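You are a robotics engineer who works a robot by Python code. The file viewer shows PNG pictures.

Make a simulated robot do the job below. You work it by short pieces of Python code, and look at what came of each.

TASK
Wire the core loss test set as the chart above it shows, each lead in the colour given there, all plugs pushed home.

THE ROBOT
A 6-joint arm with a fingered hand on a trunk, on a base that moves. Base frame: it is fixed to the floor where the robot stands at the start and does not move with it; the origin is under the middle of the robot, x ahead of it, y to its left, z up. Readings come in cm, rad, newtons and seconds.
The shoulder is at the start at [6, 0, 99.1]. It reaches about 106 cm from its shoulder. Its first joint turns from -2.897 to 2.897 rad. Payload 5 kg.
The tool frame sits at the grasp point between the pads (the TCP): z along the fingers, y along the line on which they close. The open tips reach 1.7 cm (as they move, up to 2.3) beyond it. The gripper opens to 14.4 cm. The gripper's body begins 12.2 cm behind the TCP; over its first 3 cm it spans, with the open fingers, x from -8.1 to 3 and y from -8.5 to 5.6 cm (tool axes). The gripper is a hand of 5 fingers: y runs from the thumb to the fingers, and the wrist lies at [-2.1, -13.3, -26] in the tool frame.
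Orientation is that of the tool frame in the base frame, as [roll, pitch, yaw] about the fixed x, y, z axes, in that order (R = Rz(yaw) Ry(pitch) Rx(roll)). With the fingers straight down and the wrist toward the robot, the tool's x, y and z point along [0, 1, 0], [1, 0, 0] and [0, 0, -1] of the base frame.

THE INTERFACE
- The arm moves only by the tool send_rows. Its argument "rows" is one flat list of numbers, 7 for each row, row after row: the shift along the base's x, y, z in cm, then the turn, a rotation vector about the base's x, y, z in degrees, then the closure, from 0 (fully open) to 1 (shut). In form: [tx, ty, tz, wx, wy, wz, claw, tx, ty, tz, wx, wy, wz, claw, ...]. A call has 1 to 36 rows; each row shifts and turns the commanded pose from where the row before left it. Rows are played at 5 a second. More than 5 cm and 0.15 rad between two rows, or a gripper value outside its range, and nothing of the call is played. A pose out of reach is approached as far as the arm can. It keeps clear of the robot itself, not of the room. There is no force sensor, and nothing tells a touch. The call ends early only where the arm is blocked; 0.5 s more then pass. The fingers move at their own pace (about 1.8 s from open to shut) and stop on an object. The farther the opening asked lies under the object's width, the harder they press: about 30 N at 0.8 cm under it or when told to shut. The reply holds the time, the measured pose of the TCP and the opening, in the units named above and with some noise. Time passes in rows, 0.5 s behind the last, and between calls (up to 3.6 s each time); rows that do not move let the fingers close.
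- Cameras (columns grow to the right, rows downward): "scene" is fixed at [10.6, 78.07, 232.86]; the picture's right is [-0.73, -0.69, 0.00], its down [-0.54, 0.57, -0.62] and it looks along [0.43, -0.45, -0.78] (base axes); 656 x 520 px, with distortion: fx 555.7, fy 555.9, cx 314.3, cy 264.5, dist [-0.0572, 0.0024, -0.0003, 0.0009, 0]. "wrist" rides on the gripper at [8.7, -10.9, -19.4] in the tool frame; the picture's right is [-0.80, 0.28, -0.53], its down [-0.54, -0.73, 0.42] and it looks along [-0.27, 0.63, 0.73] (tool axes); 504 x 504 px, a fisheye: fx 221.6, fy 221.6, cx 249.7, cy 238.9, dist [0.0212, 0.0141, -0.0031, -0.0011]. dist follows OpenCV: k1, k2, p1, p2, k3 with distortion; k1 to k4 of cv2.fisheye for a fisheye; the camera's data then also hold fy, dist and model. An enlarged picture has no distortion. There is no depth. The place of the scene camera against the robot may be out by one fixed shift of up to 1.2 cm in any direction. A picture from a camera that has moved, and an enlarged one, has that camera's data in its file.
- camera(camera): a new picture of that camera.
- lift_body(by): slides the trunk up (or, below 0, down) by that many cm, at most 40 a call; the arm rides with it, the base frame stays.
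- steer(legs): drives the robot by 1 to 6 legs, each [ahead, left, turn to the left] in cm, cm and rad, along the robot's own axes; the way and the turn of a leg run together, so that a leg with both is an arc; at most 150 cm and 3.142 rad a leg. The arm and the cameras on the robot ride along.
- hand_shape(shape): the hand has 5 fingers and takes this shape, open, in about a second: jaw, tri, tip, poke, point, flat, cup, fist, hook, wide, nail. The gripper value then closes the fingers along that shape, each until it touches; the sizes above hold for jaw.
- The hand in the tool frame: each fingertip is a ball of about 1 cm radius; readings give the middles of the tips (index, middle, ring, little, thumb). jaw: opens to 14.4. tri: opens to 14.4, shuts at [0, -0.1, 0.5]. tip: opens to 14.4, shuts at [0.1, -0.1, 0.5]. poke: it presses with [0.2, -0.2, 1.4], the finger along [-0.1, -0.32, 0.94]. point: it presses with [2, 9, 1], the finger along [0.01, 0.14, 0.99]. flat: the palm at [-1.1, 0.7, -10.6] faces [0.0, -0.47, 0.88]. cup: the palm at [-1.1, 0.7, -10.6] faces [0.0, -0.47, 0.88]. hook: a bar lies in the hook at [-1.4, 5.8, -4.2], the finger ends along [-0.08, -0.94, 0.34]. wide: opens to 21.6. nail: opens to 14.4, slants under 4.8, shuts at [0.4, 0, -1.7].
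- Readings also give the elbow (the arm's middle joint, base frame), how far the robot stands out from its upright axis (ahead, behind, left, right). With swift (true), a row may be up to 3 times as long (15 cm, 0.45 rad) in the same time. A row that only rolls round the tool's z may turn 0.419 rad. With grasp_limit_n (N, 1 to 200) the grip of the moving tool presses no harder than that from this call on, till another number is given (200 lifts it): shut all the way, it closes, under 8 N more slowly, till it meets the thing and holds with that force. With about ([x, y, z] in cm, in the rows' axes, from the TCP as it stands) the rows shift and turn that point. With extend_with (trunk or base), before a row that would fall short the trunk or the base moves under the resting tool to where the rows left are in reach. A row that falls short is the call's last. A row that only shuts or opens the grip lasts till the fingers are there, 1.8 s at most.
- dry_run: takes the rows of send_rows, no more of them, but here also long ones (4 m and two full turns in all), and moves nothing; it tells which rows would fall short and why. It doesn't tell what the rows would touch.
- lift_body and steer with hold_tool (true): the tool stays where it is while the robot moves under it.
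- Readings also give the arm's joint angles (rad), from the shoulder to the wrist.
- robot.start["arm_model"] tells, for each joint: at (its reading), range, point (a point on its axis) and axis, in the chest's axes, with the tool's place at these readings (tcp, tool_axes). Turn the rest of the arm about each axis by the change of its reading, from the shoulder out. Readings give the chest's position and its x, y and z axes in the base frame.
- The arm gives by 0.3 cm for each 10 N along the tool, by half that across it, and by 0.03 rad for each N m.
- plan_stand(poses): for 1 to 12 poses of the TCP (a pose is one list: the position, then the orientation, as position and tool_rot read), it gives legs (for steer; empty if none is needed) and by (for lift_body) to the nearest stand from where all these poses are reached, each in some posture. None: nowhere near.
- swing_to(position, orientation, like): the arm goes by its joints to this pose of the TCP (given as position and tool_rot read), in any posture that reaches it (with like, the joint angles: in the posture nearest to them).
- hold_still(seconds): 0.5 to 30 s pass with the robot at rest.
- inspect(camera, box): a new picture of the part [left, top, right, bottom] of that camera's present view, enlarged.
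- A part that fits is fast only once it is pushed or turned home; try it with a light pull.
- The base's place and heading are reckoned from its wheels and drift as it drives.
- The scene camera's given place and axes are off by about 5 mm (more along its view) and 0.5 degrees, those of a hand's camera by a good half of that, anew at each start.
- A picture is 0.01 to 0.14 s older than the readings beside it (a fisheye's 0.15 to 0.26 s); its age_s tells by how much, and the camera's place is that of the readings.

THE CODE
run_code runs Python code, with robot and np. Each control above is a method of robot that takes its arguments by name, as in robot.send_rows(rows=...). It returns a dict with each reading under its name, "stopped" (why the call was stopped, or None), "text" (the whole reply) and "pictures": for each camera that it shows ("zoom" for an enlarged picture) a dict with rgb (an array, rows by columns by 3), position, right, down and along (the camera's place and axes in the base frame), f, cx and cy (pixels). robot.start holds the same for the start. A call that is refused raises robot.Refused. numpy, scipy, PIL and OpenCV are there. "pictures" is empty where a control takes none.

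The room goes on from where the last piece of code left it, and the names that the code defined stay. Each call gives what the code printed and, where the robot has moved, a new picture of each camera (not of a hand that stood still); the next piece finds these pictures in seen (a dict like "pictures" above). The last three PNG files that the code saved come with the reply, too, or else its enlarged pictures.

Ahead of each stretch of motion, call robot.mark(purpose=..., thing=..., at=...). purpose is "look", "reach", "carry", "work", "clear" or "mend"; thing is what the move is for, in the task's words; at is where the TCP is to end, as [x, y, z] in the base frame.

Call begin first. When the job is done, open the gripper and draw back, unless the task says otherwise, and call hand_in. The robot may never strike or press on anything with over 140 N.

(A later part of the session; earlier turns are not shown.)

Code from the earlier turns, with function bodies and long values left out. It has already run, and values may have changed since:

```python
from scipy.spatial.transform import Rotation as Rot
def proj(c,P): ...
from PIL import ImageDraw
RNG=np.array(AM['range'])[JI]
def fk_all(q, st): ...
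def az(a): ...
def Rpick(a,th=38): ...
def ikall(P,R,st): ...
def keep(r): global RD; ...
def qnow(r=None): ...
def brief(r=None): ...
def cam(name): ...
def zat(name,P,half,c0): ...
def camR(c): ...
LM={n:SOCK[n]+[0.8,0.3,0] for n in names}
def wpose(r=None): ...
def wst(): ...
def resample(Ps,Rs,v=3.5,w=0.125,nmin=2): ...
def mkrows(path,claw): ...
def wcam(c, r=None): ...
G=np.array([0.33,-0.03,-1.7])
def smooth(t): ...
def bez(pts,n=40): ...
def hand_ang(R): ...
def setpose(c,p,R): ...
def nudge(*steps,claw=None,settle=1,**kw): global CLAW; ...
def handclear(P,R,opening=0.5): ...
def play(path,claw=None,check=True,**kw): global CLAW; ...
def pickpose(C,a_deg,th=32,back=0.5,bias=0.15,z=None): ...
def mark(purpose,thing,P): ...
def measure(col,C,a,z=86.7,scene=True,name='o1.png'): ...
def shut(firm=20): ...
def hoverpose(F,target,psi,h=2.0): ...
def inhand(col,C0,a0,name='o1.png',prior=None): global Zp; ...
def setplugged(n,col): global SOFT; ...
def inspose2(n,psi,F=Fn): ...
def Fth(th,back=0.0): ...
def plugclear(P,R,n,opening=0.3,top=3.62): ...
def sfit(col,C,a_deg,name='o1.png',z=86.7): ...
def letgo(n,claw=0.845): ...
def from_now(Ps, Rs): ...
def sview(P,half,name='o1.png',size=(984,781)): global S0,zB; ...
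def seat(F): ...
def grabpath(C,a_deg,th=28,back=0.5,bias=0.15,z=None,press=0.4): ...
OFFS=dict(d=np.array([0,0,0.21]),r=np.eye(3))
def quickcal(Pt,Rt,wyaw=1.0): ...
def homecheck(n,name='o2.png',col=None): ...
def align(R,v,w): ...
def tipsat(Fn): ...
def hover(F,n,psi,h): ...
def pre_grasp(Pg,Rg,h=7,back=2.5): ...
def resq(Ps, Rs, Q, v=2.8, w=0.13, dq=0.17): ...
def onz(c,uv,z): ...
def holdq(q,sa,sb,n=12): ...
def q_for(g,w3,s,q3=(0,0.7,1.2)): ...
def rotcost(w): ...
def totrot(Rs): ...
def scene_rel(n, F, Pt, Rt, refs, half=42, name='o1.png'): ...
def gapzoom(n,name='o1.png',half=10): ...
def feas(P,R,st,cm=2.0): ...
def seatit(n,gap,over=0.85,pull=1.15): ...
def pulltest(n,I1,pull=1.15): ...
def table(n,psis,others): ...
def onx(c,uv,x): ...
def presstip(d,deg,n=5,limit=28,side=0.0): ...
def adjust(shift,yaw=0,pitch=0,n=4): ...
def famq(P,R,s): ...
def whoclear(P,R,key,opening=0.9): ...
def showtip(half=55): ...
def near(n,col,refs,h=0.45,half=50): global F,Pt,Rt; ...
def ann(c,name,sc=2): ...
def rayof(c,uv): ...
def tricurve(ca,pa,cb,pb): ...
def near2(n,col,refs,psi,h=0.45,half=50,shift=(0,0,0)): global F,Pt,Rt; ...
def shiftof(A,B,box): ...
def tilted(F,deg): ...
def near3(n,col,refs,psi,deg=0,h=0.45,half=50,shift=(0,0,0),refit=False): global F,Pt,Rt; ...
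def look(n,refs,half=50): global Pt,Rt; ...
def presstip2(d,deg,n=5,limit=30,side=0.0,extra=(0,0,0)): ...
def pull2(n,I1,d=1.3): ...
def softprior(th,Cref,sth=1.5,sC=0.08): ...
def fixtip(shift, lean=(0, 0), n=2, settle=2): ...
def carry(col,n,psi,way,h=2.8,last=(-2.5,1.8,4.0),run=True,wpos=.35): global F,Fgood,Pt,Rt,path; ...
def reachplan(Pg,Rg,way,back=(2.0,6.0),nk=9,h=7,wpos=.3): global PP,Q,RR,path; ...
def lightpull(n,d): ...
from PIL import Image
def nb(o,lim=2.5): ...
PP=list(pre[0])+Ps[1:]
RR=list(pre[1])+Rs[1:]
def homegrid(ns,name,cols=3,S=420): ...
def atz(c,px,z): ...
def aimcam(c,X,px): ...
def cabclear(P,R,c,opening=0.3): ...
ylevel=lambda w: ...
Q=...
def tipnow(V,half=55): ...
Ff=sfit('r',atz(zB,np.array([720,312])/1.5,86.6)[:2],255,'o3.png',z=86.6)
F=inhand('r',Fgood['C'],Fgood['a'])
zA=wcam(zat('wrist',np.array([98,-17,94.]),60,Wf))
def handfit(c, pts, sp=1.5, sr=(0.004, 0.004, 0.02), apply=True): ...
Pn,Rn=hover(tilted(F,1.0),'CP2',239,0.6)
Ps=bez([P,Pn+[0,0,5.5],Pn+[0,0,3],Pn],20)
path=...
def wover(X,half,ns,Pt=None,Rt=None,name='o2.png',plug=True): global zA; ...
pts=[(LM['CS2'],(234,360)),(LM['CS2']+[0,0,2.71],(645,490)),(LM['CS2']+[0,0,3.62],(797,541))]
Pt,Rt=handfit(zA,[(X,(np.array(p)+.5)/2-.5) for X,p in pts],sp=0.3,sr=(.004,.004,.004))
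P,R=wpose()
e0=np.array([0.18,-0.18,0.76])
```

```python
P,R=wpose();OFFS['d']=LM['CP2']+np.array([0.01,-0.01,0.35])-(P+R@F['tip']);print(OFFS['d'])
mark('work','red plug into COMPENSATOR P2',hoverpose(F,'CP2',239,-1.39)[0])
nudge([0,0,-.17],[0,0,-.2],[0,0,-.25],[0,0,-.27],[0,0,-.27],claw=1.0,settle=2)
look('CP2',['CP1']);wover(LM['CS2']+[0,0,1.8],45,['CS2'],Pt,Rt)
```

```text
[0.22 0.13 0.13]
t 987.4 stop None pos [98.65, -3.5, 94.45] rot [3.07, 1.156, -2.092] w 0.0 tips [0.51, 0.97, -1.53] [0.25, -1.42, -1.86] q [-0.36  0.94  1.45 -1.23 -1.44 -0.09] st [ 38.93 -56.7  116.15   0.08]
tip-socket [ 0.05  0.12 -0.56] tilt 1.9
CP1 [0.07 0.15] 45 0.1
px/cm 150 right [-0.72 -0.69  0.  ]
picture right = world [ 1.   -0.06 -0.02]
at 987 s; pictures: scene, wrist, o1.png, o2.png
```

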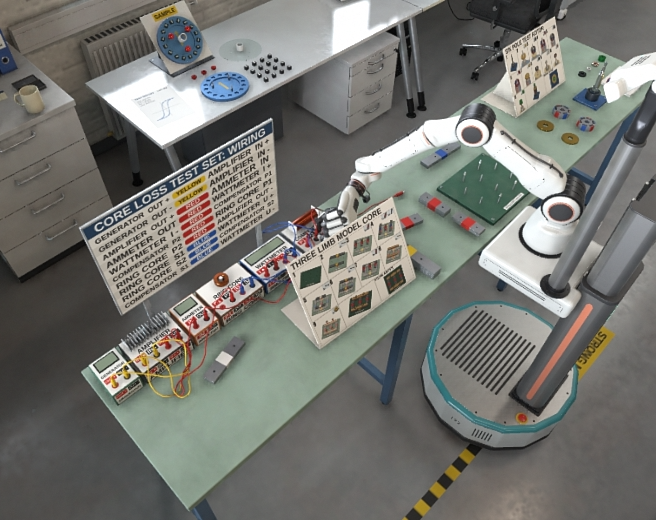

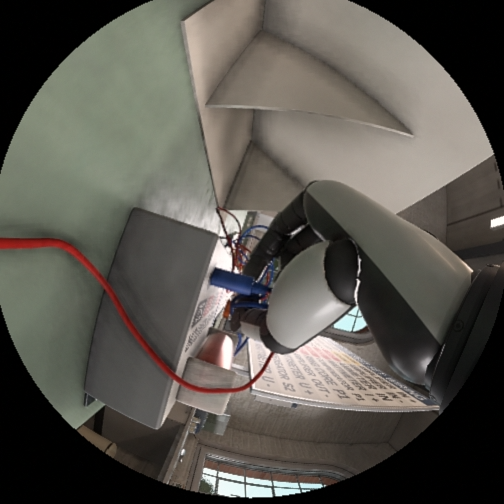

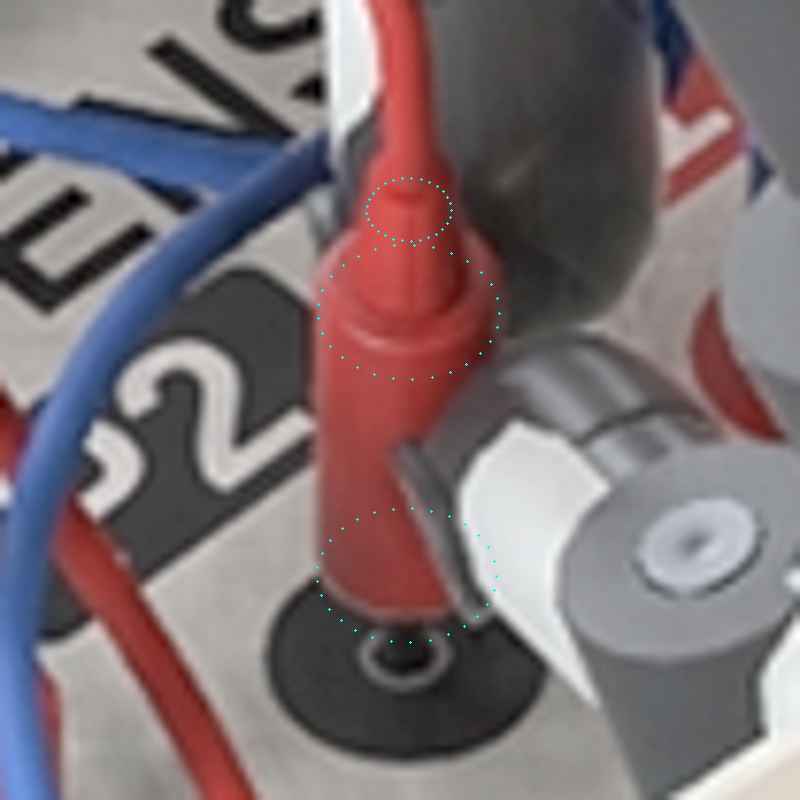

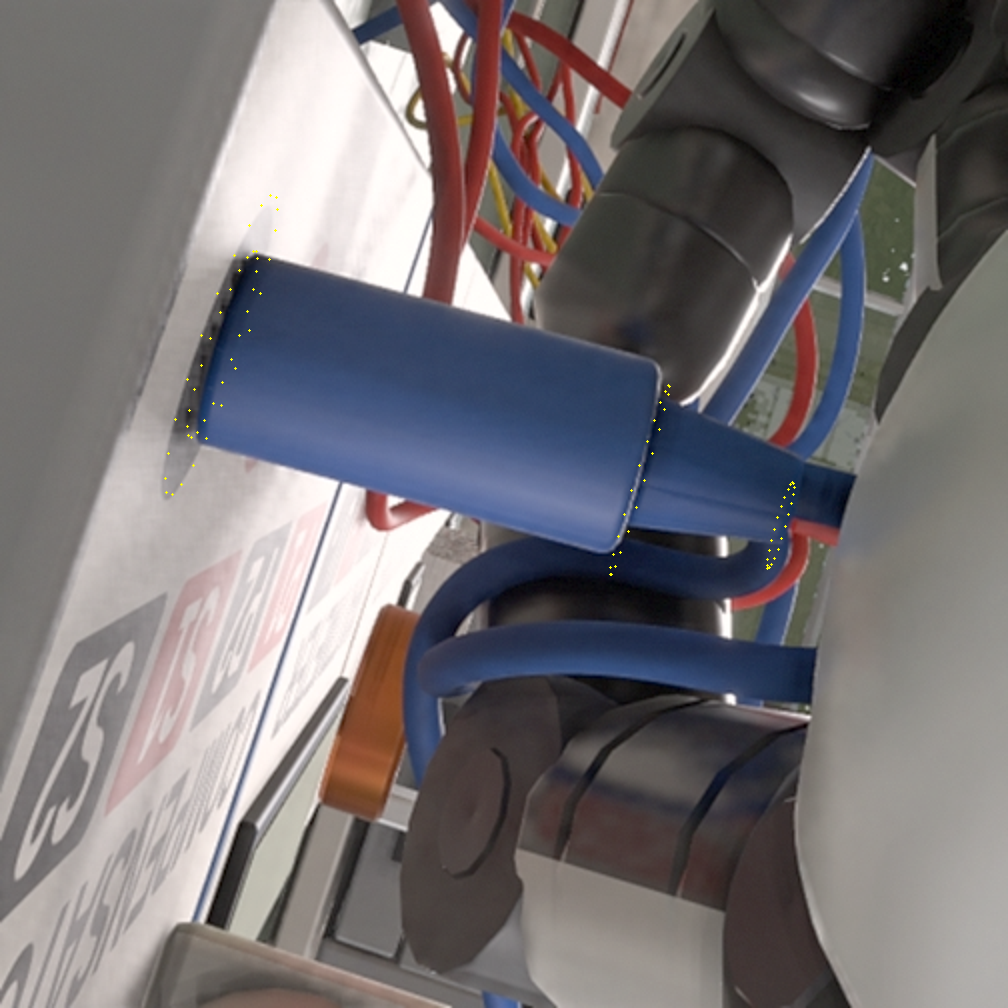

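```python
presstip2(2.0,4,side=-0.08)
homecheck('CP2','o1.png');wover(LM['CS2']+[0,0,1.8],45,['CS2'],wpose()[0]+OFFS['d'],wpose()[1])
```

```text
t 988.9 stop None pos [98.68, -3.53, 93.15] rot [3.083, 1.094, -2.078] w 0.0 tips [0.53, 1.02, -1.32] [0.06, -1.29, -1.78] q [-0.36  0.95  1.42 -1.29 -1.41 -0.02] st [ 38.81 -56.79 116.22   0.08]
at 989 s; pictures: scene, wrist, o1.png, o2.png
```

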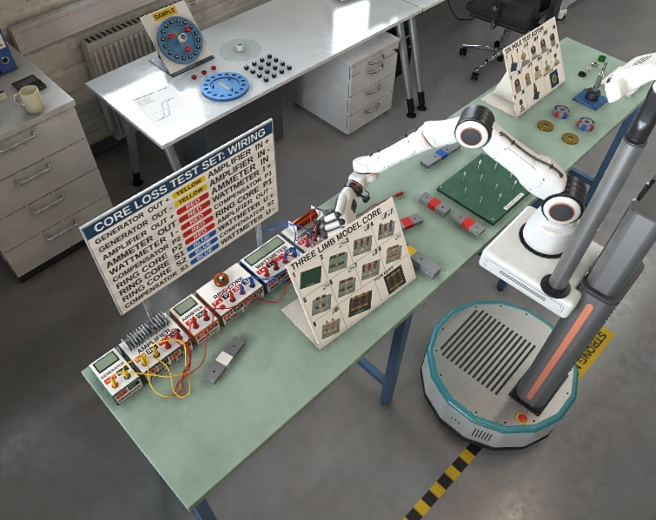

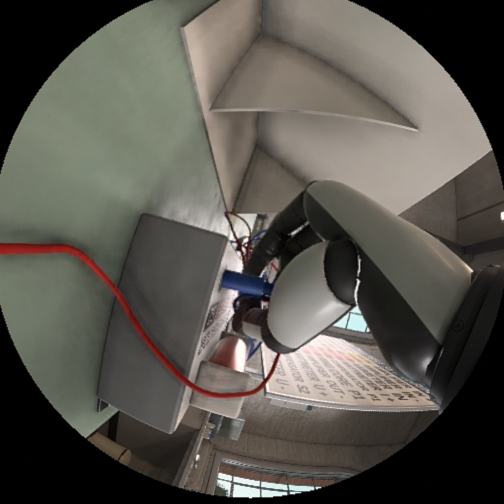

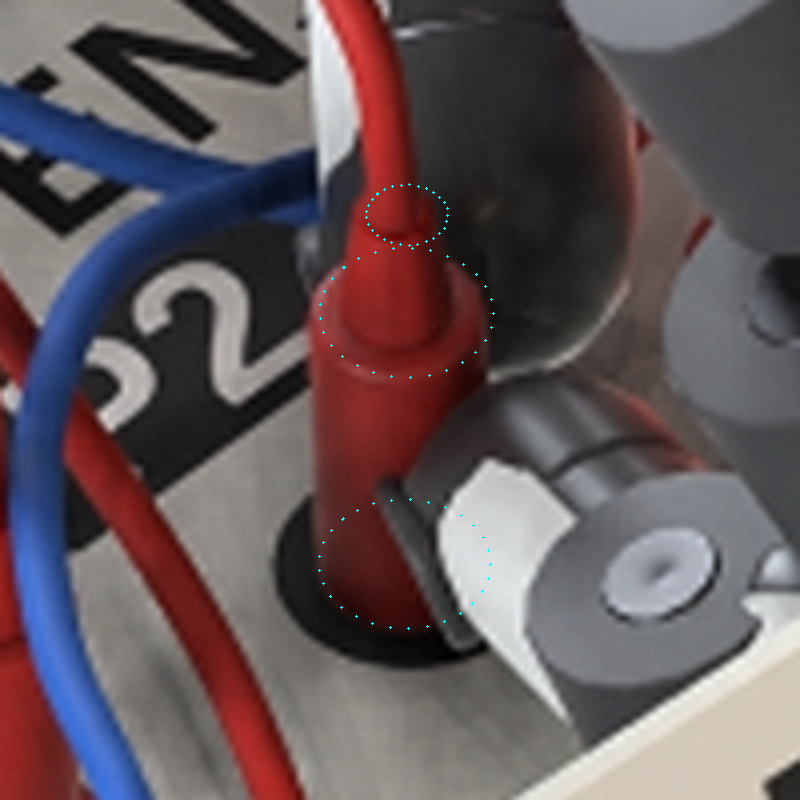

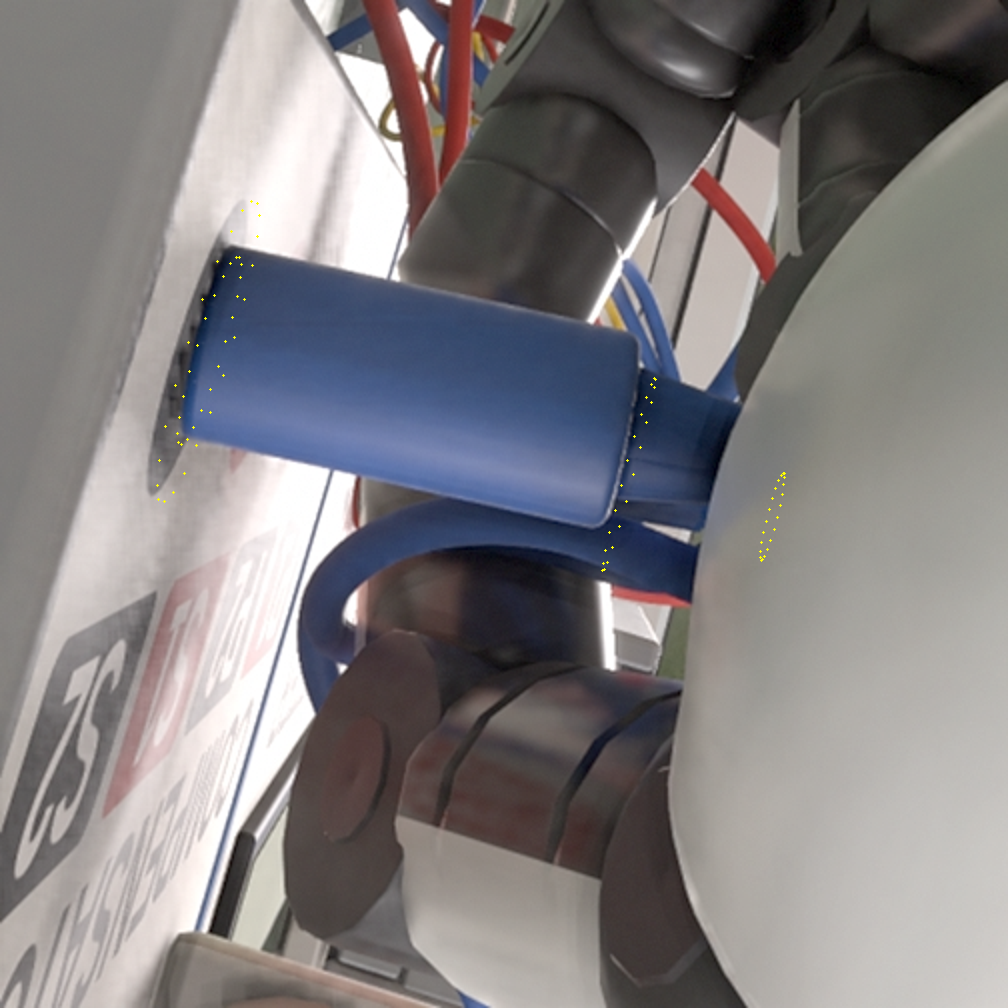

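```python
z=RD['position'][2];nudge([0,0,.72],[0,0,.53],claw=1.0,settle=2);print('rose %.2f'%(RD['position'][2]-z))
homecheck('CP2','o1.png');wover(LM['CS2']+[0,0,1.8],45,['CS2'],wpose()[0]+OFFS['d'],wpose()[1])
```

```text
t 989.8 stop None pos [98.8, -3.54, 93.31] rot [3.071, 1.092, -2.091] w 0.0 tips [0.53, 1.02, -1.32] [0.29, -1.35, -1.68] q [-0.36  0.94  1.43 -1.29 -1.41 -0.02] st [ 39.09 -56.75 116.07   0.08]
rose 0.16
at 990 s; pictures: scene, wrist, o1.png, o2.png
```

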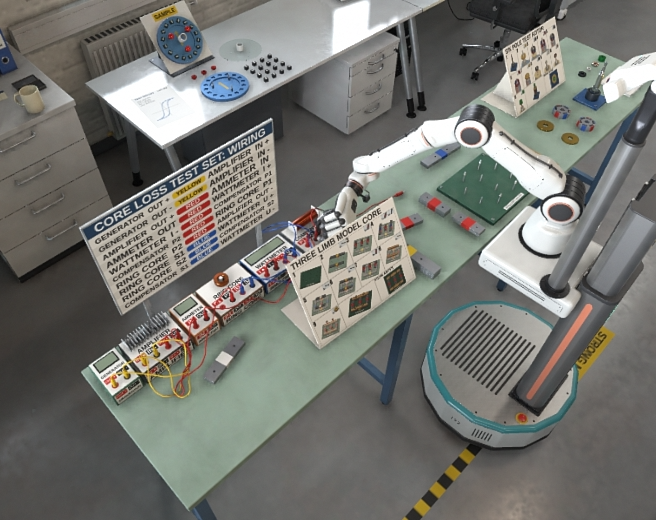

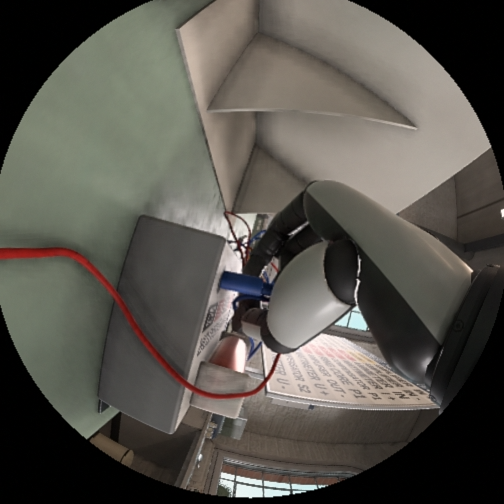

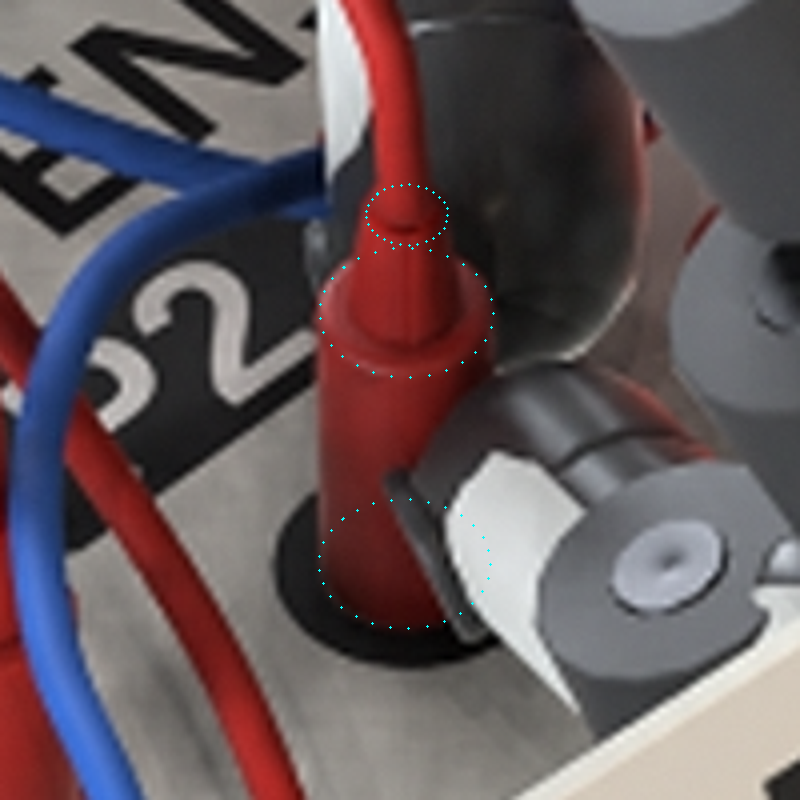

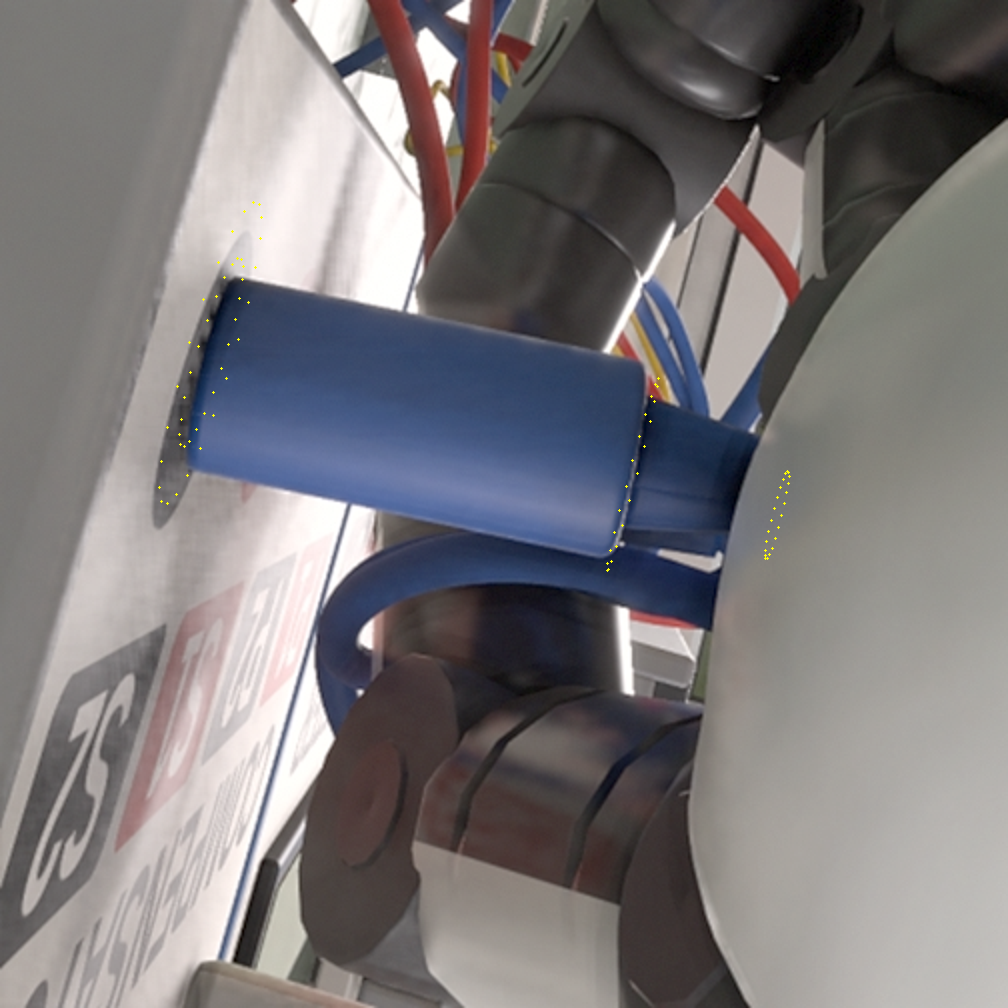

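```python
setplugged('CP2','r')
st=wst();Ff=sfit('r',Ff['C'][:2],255,'o3.png',z=86.6)
for a_ in (240,245,250,255):
  for th in (30,34):
    P,R=pickpose(Ff['C'],a_,th,0.6,0.1);Pp=pre_grasp(P,R,5,0);print(a_,th,famq(P,R,st),famq(Pp,R,st),nb(handclear(P,R,1.0)[0]))
for th in (22,28):
  for psi in (70,80,90,100,110,120,135,150):
    P,R=hoverpose(Fth(th,.15),'RP1',psi,-1.39);o,pl=handclear(P,R,0.2)
    print(th,psi,{k:v for k,v in nb(o,3).items() if k[0]!='p'},{n:np.round(plugclear(P,R,n,0.2),2).tolist() for n in('MI','MO','RP2','AO-') if plugclear(P,R,n,0.2)[0]<2},[famq(P,R,[21,y,116,0]) for y in(29,)])
```

```text
r [ 93.46 -54.31  86.6 ] az -104.6 [66] [0.2]
240 30 [([-2.06, -2.53, 1.86], 0.34, 18.7)] [([-1.97, -2.63, 1.95], 0.23, 18.7)] {}
240 34 [([-1.9, -2.75, 2.09], 0.12, 18.7)] [] {}
245 30 [([-2.13, -2.5, 1.78], 0.37, 18.6)] [([-2.05, -2.6, 1.86], 0.26, 18.6)] {}
245 34 [([-2.02, -2.68, 1.96], 0.19, 17.9)] [([-1.91, -2.79, 2.07], 0.07, 18.6)] {}
250 30 [([-2.22, -2.46, 1.69], 0.41, 18.4)] [([-2.13, -2.56, 1.77], 0.3, 18.4)] {}
250 34 [([-2.14, -2.6, 1.84], 0.26, 17.1)] [([-2.04, -2.71, 1.93], 0.15, 18.4)] {}
255 30 [([-2.3, -2.4, 1.59], 0.46, 17.8)] [([-2.23, -2.51, 1.66], 0.36, 18.2)] {}
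255 34 [([-2.25, -2.52, 1.71], 0.34, 16.5)] [([-2.17, -2.62, 1.79], 0.24, 18.0)] {}
22 70 {'boxes': 0.1} {'MI': [-0.23, 11.0], 'MO': [1.94, 13.0], 'AO-': [1.57, 12.0]} [[([2.36, -1.7, -1.82], 0.51, 4.6)]]
22 80 {'boxes': 0.9} {'MI': [0.81, 22.0], 'MO': [1.59, 13.0], 'AO-': [1.96, 12.0]} [[([2.14, -1.5, -1.79], 0.72, 5.6)]]
22 90 {'boxes': 0.9} {'MI': [0.31, 22.0], 'MO': [1.38, 13.0]} [[([1.91, -1.33, -1.74], 0.95, 6.9)]]
22 100 {'boxes': 0.9, 'bar': 2.8} {'MI': [0.68, 22.0], 'MO': [1.37, 13.0]} [[([1.66, -1.19, -1.66], 0.94, 8.0)]]
22 110 {'boxes': 0.9, 'bar': 3.0} {'MI': [-0.53, 5.0], 'MO': [0.9, 4.0]} [[([1.37, -1.09, -1.56], 0.79, 8.6)]]
22 120 {'boxes': 0.9} {'MI': [-0.34, 5.0], 'MO': [0.31, 4.0]} [[([1.05, -1.02, -1.42], 0.67, 9.4)]]
22 135 {'boxes': 0.9} {'MI': [1.04, 4.0], 'MO': [-0.93, 3.0]} [[([0.54, -0.98, -1.19], 0.55, 10.7)]]
22 150 {'boxes': 0.9} {'MI': [1.49, 3.0], 'MO': [-0.72, 2.0], 'RP2': [1.3, 8.0]} [[([0.03, -1.0, -0.96], 0.51, 5.7)]]
28 70 {'boxes': 0.9} {'MI': [0.51, 11.0]} [[([2.36, -1.61, -1.8], 0.5, 4.7)]]
28 80 {'boxes': 0.9} {'MI': [1.62, 22.0], 'MO': [1.95, 13.0]} [[([2.15, -1.4, -1.79], 0.71, 5.7)]]
28 90 {'boxes': 0.9} {'MI': [1.26, 22.0], 'MO': [1.78, 13.0]} [[([1.92, -1.22, -1.76], 0.94, 6.8)]]
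28 100 {'boxes': 0.9} {'MI': [1.23, 5.0], 'MO': [1.75, 13.0]} [[([1.66, -1.08, -1.69], 0.92, 7.8)]]
28 110 {'boxes': 0.9} {'MI': [0.25, 5.0], 'MO': [1.02, 4.0]} [[([1.36, -0.96, -1.58], 0.78, 8.5)]]
28 120 {'boxes': 0.9} {'MI': [0.27, 5.0], 'MO': [0.31, 4.0]} [[([1.02, -0.88, -1.44], 0.67, 9.2)]]
28 135 {'boxes': 0.9} {'MI': [1.28, 4.0], 'MO': [-0.7, 3.0]} [[([0.46, -0.82, -1.17], 0.56, 10.2)]]
28 150 {'boxes': 0.9} {'MI': [1.56, 3.0], 'MO': [-0.71, 2.0], 'RP2': [1.2, 8.0]} [[([-0.1, -0.85, -0.88], 0.53, 5.3)]]
at 990 s; pictures: o3.png
```

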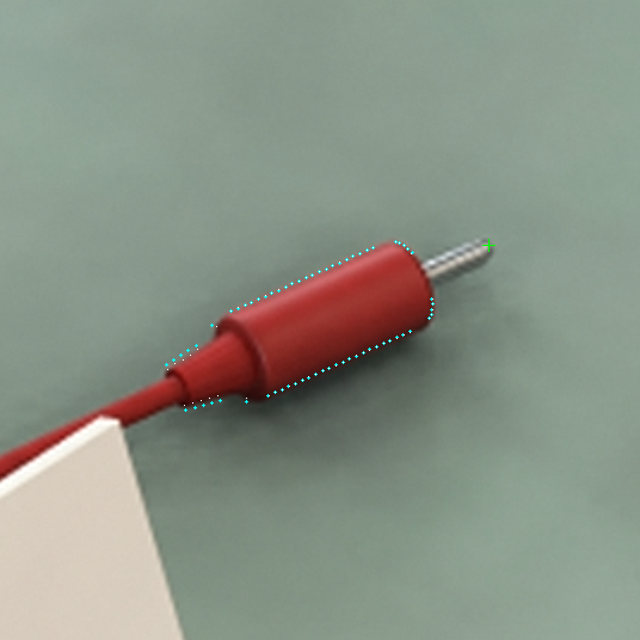

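```python
nudge([0,0,-.3],claw=1.0,settle=0)
Cg=Ff['C'].copy();ag=255.0;Pg,Rg=pickpose(Cg,ag,33,0.6,0.1)
def pre_grasp(Pg,Rg,h=7,back=2.5): return Pg+[0,0,h]-PGB*back*az(hand_ang(Rg)[0])
PGB=0.0
ok=reachplan(Pg,Rg,[np.array([-2,-2.5,4.5]),np.array([92,-32,106.]),np.array([92.8,-48,99.])],back=(1.4,7.0),h=5.5)
print(ok,Q[::10].round(2))
for p,r in path[:6]: print((p+r@G).round(1),{n:round(float(plugclear(p+OFFS['d'],r,n,.85)[0]),2) for n in('CP1','CP2','CS1','CS2')},whoclear(p+OFFS['d'],r,'coil',.85)[0])
```

```text
t 990.2 stop None pos [98.79, -3.56, 93.36] rot [3.074, 1.099, -2.088] w 0.0 tips [0.53, 1.02, -1.32] [0.27, -1.26, -1.69] q [-0.36  0.95  1.43 -1.29 -1.41 -0.02] st [ 39.06 -56.77 116.11   0.08]
cost 14.1 pos err 0.1
23
ok True 23 / 23 qend [-0.24  1.2   0.8  -2.17 -2.61  1.77] min|q5| 1.41 maxstep [0.02 0.08 0.06 0.11 0.07 0.18] lim 0.26 {'card': 5.5, 'boxes': 1.4, 'bench': 5.7, 'bar3': 6.9, 'coil': 1.1, 'top': 7.8, 'gusR': 7.6, 'pCP1': 2.8, 'pCS1': 0.0, 'pCS2': -0.3, 'pCP2': -0.1}
[[ 96.3 -13.2  94.4]
 [ 95.3 -14.5 101.7]
 [ 92.9 -19.7 106.6]
 [ 92.1 -27.6 106.7]
 [ 92.  -35.4 105.1]
 [ 92.3 -42.7 102.3]
 [ 93.1 -49.3  97.9]
 [ 93.7 -53.5  93.3]]
True [[-0.35  0.8   1.5  -1.32 -1.44  0.07]
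 [-0.35  0.72  1.44 -1.51 -1.5   0.37]
 [-0.34  0.67  1.39 -1.66 -1.61  0.64]
 [-0.31  0.66  1.33 -1.79 -1.76  0.86]
 [-0.27  0.68  1.26 -1.88 -1.92  1.05]
 [-0.24  0.74  1.19 -1.96 -2.08  1.21]
 [-0.23  0.83  1.1  -2.03 -2.23  1.35]
 [-0.22  0.94  1.01 -2.09 -2.36  1.49]
 [-0.23  1.07  0.9  -2.14 -2.49  1.64]]
[ 96.3 -13.2  94.4] {'CP1': 2.71, 'CP2': 0.66, 'CS1': 1.0, 'CS2': 1.11} (8, 0.15)
[ 96.  -13.6  96.4] {'CP1': 3.53, 'CP2': 1.31, 'CS1': 1.0, 'CS2': 2.43} (8, 1.14)
[ 95.8 -14.1  99.1] {'CP1': 5.1, 'CP2': 3.28, 'CS1': 2.78, 'CS2': 4.7} (8, 3.5)
[ 95.3 -14.5 101.7] {'CP1': 7.31, 'CP2': 5.73, 'CS1': 5.09, 'CS2': 6.34} (8, 6.0)
[ 94.4 -15.5 103.8] {'CP1': 9.83, 'CP2': 8.02, 'CS1': 7.16, 'CS2': 7.85} (8, 8.26)
[ 93.5 -17.2 105.5] {'CP1': 12.43, 'CP2': 10.38, 'CS1': 9.07, 'CS2': 9.12} (8, 10.2)
at 990 s; pictures: scene, wrist
```

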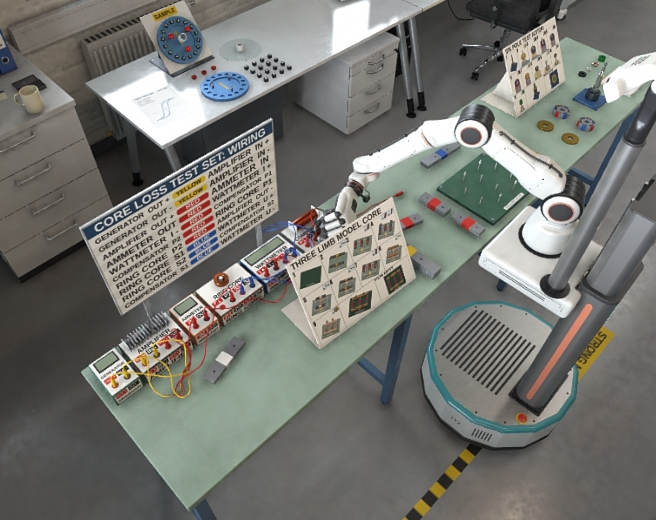

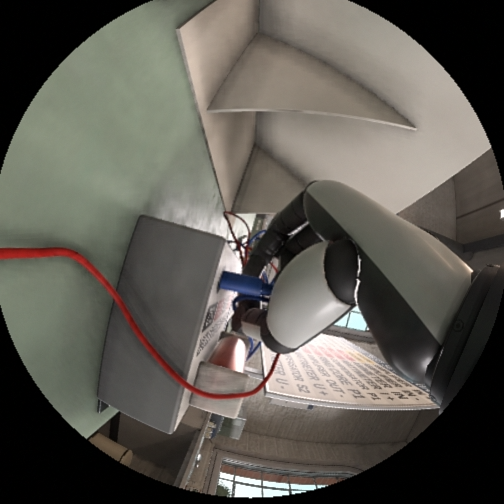

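```python
letgo('CP2',claw=0.872)
path=resq(*from_now(PP,RR),Q,v=3.0,dq=.19)
mark('reach','free end of the red lead',Pg)
rows=mkrows(path+[path[-1]],0.872)
for i in range(4,len(rows)//7): rows[7*i+6]=0.84
keep(robot.send_rows(rows=rows));CLAW=0.84;brief();print(RD['stopped'])
homegrid(['CP1','CP2','CS1','CS2','U-','U+'],'o1.png');sview([97,-25,92],55,'o3.png')
Fm=measure('r',Cg,az(ag),86.55,scene=False,name='o2.png')
```

```text
t 991.5 stop None pos [98.69, -3.64, 93.31] rot [3.077, 1.098, -2.09] w 2.0 tips [0.38, 2.02, -1.58] [0.22, -2.34, -1.83] q [-0.36  0.94  1.43 -1.29 -1.41 -0.03] st [ 39.03 -56.85 116.12   0.08]
t 996.6 stop None pos [98.55, -46.42, 91.23] rot [3.138, -0.573, -1.759] w 2.12 tips [0.36, 2.22, -1.58] [0.27, -2.25, -1.78] q [-0.24  1.19  0.81 -2.17 -2.6   1.77] st [ 39.09 -56.8  116.1    0.08]
None
r C [ 93.31 -54.16  86.55] a [-0.27 -0.96  0.  ] az -105.5 [13] [0.47]
at 997 s; pictures: scene, wrist, o1.png, o3.png, o2.png
```

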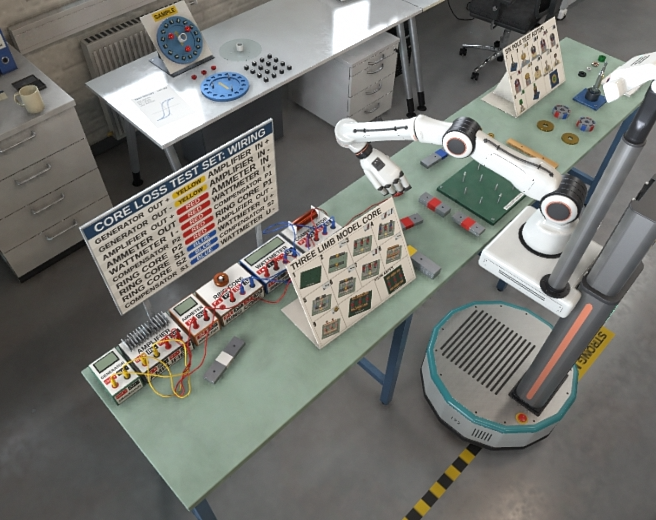

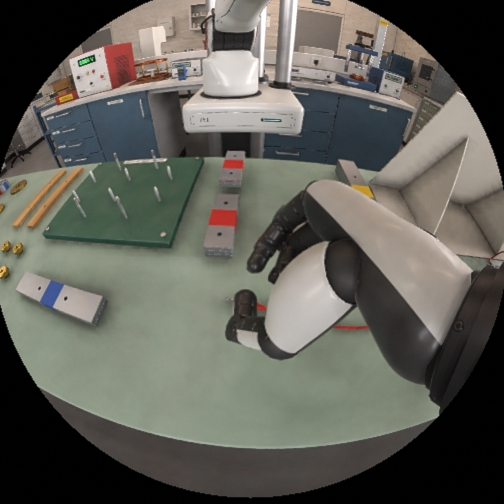

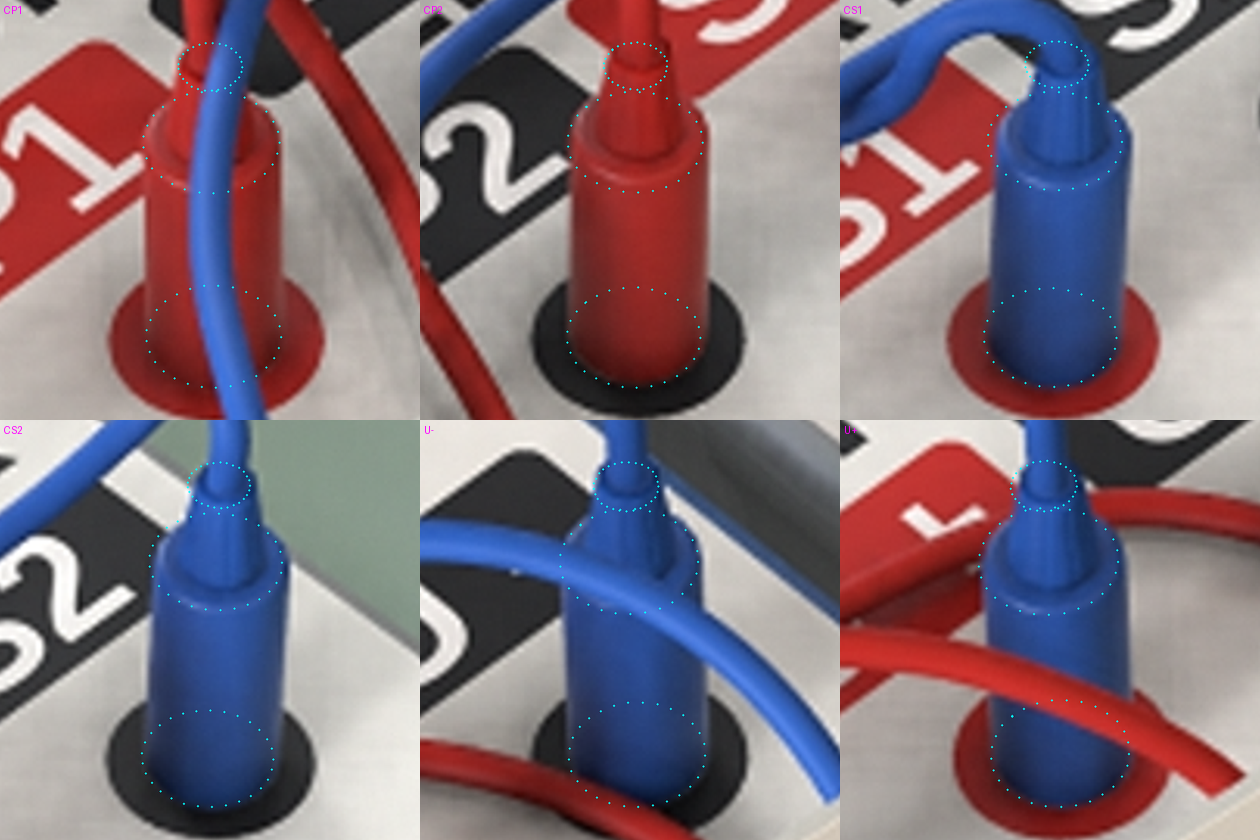

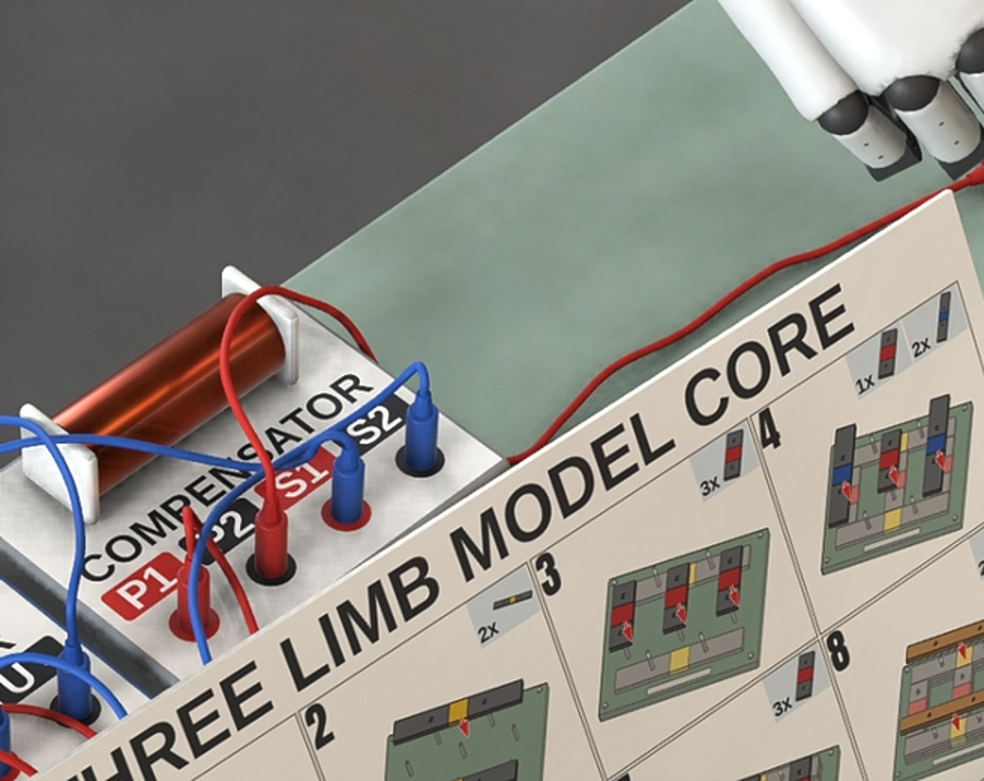

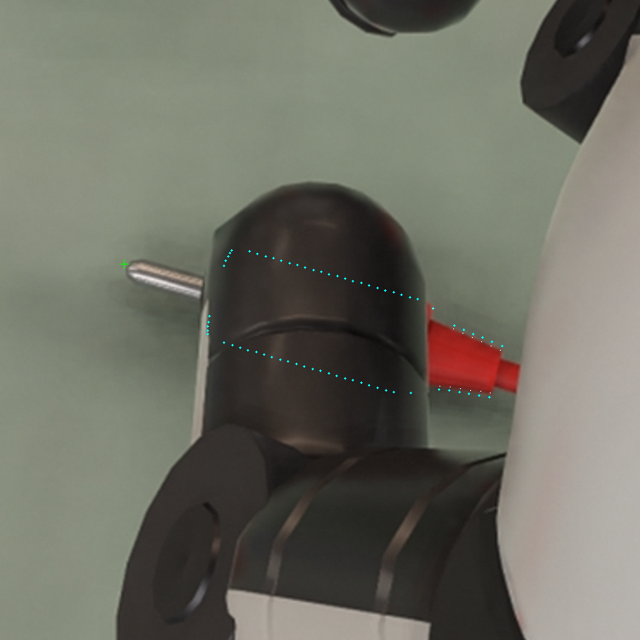

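```python
Cg=np.array([93.33,-54.13,86.6]);ag=255.0
mark('reach','free end of the red lead',pickpose(Cg,ag,33,0.6,0.1)[0])
play(grabpath(Cg,ag,33,0.6,0.1,press=0.6),0.84)
P,R=wpose();print(P+R@G)
Fm=measure('r',Cg,az(ag),86.55,scene=False,name='o2.png');print(R.T@(Fm['C']-P),(Fm['C']-P-R@G)@az(ag))
```

```text
t 997.9 stop None pos [98.44, -46.34, 85.64] rot [-3.138, -0.577, -1.751] w 2.15 tips [0.43, 2.1, -1.59] [0.27, -2.25, -1.78] q [-0.24  1.29  0.76 -2.28 -2.47  1.67] st [ 39.07 -56.81 116.11   0.08]
  err [-0.02  0.01  0.27] [-2. -3.  3.] rows 5
[ 93.59 -53.57  87.14]
r C [ 93.19 -54.02  86.55] a [-0.26 -0.97  0.  ] az -104.8 [56] [0.63]
[ 0.47  0.24 -0.91] 0.5465641041046205
at 998 s; pictures: scene, wrist, o2.png
```

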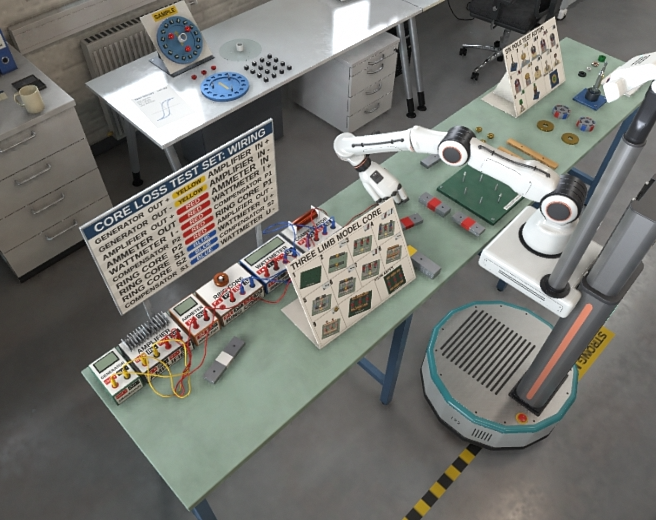

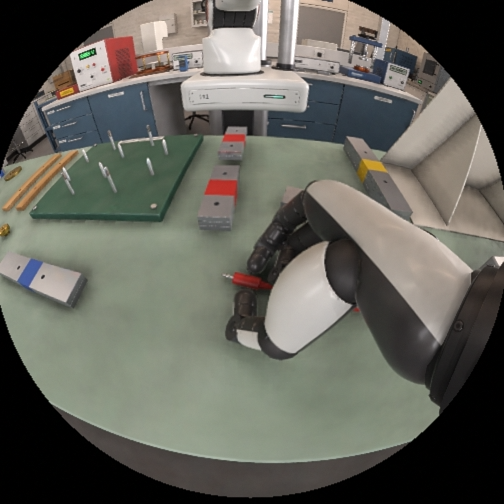

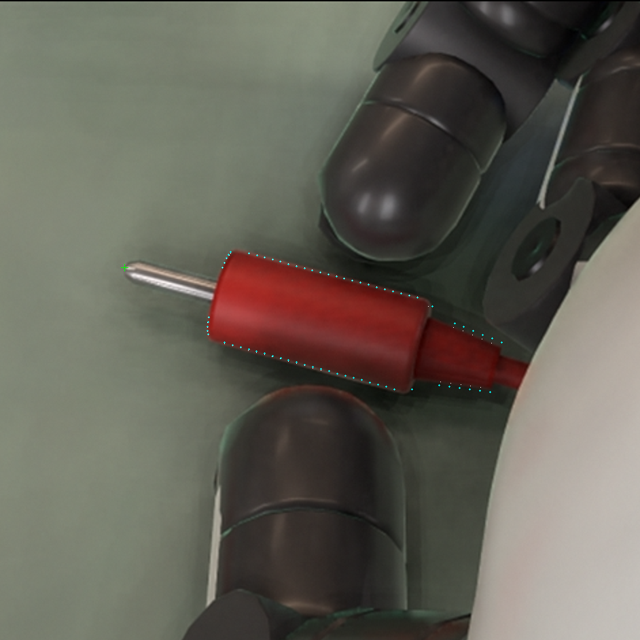

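```python
shut(15)
Pc,Rc=inspose2('RP1',95,Fth(26,.15));mark('carry','red lead to RING CORE P1',Pc)
nudge(*[[0,0,.8]]*4,claw=1.0)
F=inhand('r',Fth(28,.15)['C'],Fth(28,.15)['a']);seat(F);Fgood=dict(F)
```

```text
t 998.6 stop None pos [98.47, -46.32, 85.6] rot [-3.136, -0.575, -1.752] w 1.1 tips [0.4, 1.41, -1.59] [0.44, -1.6, -1.81] q [-0.24  1.29  0.76 -2.28 -2.46  1.67] st [ 39.08 -56.8  116.1    0.08]
t 999.5 stop None pos [98.46, -46.32, 85.6] rot [-3.136, -0.575, -1.752] w 0.63 tips [0.49, 1.09, -1.63] [0.41, -1.48, -1.82] q [-0.24  1.29  0.77 -2.28 -2.46  1.67] st [ 39.09 -56.8  116.1    0.08]
t 1000.7 stop None pos [98.62, -46.39, 88.71] rot [-3.137, -0.574, -1.749] w 0.62 tips [0.49, 1.09, -1.63] [0.41, -1.48, -1.82] q [-0.24  1.23  0.8  -2.24 -2.52  1.7 ] st [ 39.09 -56.8  116.1    0.08]
C [ 0.54 -0.11 -0.89] a [ 0.86 -0.03  0.51] theta 30.4 tip [ 2.91 -0.2   0.5 ] rms 0.14 {'side': 32, 'rel': 11, 'pin': 10, 'tip': 0, 'front': 18, 'frontp': 11, 'rear': 1, 'rearin': 9} [ 5.79  1.72  2.22 -0.09]
tips along/perp (index, thumb) [-0.46, 0.61, -0.54, 0.74]
at 1001 s; pictures: scene, wrist, o1.png
```

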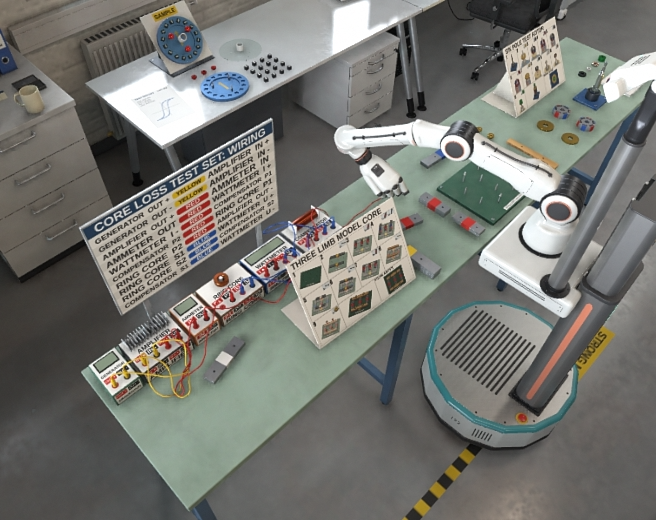

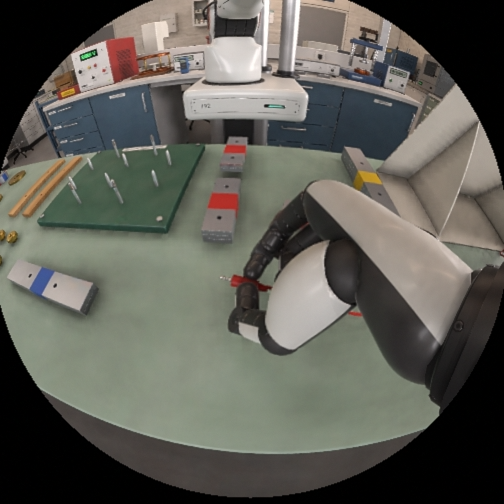

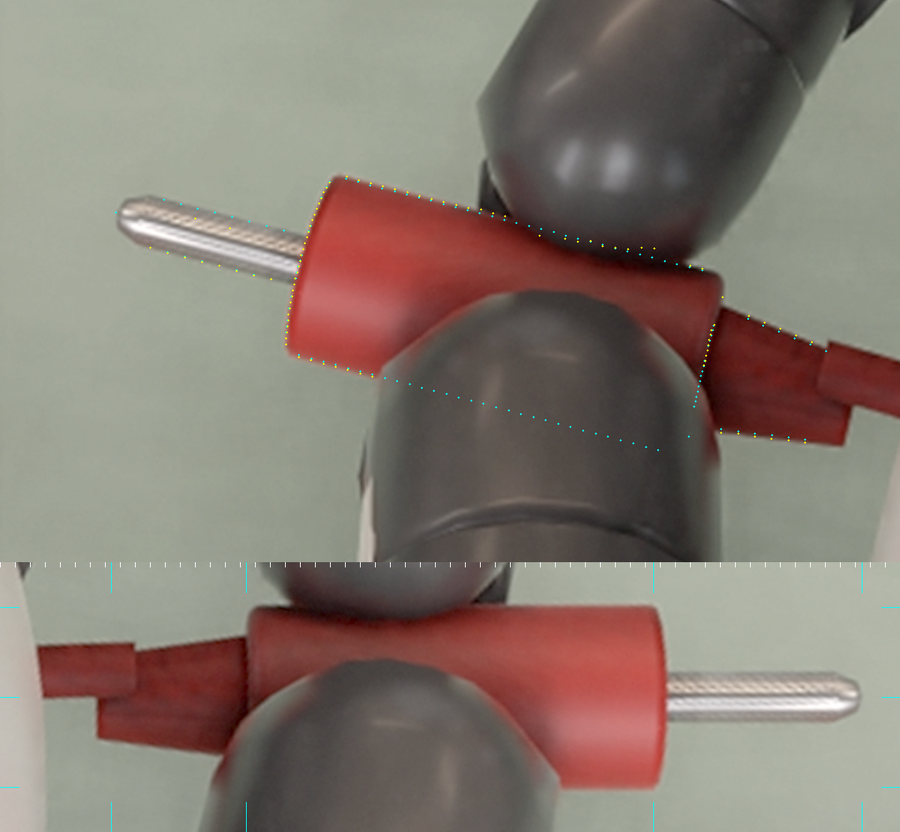

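```python
s0=np.array(wst());s1=np.array([21,-35,116,0.]);s2=np.array([21,28,116,0.])
def holdpath(q,way):
    Qs=[np.array(q)];cl=[]
    for a,b in zip(way[:-1],way[1:]):
        Q_,c=holdq(Qs[-1],list(a),list(b),n=14);Qs+=list(Q_[1:]);cl.append(c)
    return np.array(Qs),min(cl,key=lambda c:c[1])
for gH in ((92,6,134),):
 for al in (100,120,140,160,180):
  for th in (30,5,-20,-45):
    R=Rpick(al,th);P=np.array(gH)-R@G
    for q in [q for q in ikall(P,R,list(s0)) if q[4]<0 and q[2]>.3]:
        try: Qs,c=holdpath(q,[s0,s1,s2])
        except AssertionError: print(al,th,q.round(2),'fails');continue
        print(al,th,q.round(2),'->',Qs[-1].round(2),'q5 %.2f lim %.2f q2 %.2f'%(np.abs(Qs[:,4]).min(),min((Qs-RNG[:,0]).min(),(RNG[:,1]-Qs).min()),Qs[:,1].min()),c)
```

```text
at 1001 s; pictures: none, as the robot has not moved
```

```python
for gH in ((92,-4,136),(92,-12,137),(92,-20,136)):
 for al in (100,130,160,190):
  for th in (30,5,-20,-45):
    R=Rpick(al,th);P=np.array(gH)-R@G
    for q in [q for q in ikall(P,R,list(s0)) if q[4]<0 and q[2]>.3]:
        try: Qs,c=holdpath(q,[s0,s1,s2])
        except AssertionError: print(gH,al,th,q.round(2),'fails');continue
        print(gH,al,th,q.round(2),'->',Qs[-1].round(2),'q5 %.2f lim %.2f q2 %.2f'%(np.abs(Qs[:,4]).min(),min((Qs-RNG[:,0]).min(),(RNG[:,1]-Qs).min()),Qs[:,1].min()),c)
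print(s0,fk_all(qnow(),list(s0))[0])
```

```text
(92, -4, 136) 100 30 [-0.75  0.4   1.05 -2.86 -1.03 -2.11] fails
(92, -4, 136) 130 30 [-0.61  0.64  0.68 -2.24 -1.4  -2.69] fails
(92, -4, 136) 190 -45 [-0.79  0.35  1.14 -2.67 -0.82  2.01] fails
(92, -12, 137) 100 30 [-0.64  0.23  1.26 -2.76 -1.   -2.27] fails
(92, -12, 137) 130 30 [-0.5   0.46  0.94 -2.16 -1.39 -2.84] fails
(92, -12, 137) 130 5 [-0.67  0.47  0.82 -2.64 -1.43 -2.74] fails
(92, -12, 137) 130 -45 [-1.    0.52  0.87  2.73 -1.51 -2.61] fails
(92, -12, 137) 160 -20 [-0.72  0.41  0.91 -2.73 -1.29  2.88] fails
(92, -12, 137) 190 -20 [-0.6   0.55  0.71 -2.21 -1.59  2.37] fails
(92, -12, 137) 190 -45 [-0.68  0.18  1.34 -2.53 -0.83  1.84] fails
(92, -20, 136) 100 30 [-0.51  0.09  1.45 -2.64 -0.96 -2.47] fails
(92, -20, 136) 130 30 [-0.38  0.33  1.16 -2.08 -1.39 -3.  ] fails
(92, -20, 136) 130 5 [-0.55  0.28  1.11 -2.59 -1.32 -2.92] fails
(92, -20, 136) 130 -45 [-0.93  0.27  1.25  2.65 -1.33 -2.63] fails
(92, -20, 136) 160 30 [-0.35  0.85  0.33 -1.55 -2.2  -2.81] fails
(92, -20, 136) 160 5 [-0.46  0.48  0.83 -2.14 -1.68  2.94] fails
(92, -20, 136) 160 -20 [-0.61  0.22  1.2  -2.67 -1.19  2.7 ] fails
(92, -20, 136) 190 -20 [-0.48  0.35  1.02 -2.16 -1.52  2.18] fails
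(92, -20, 136) 190 -45 [-0.55  0.04  1.53 -2.35 -0.85  1.63] fails
[ 33.4  -59.83 116.    -0.  ] [ 93.59 -54.27  88.74]
at 1001 s; pictures: none, as the robot has not moved
```

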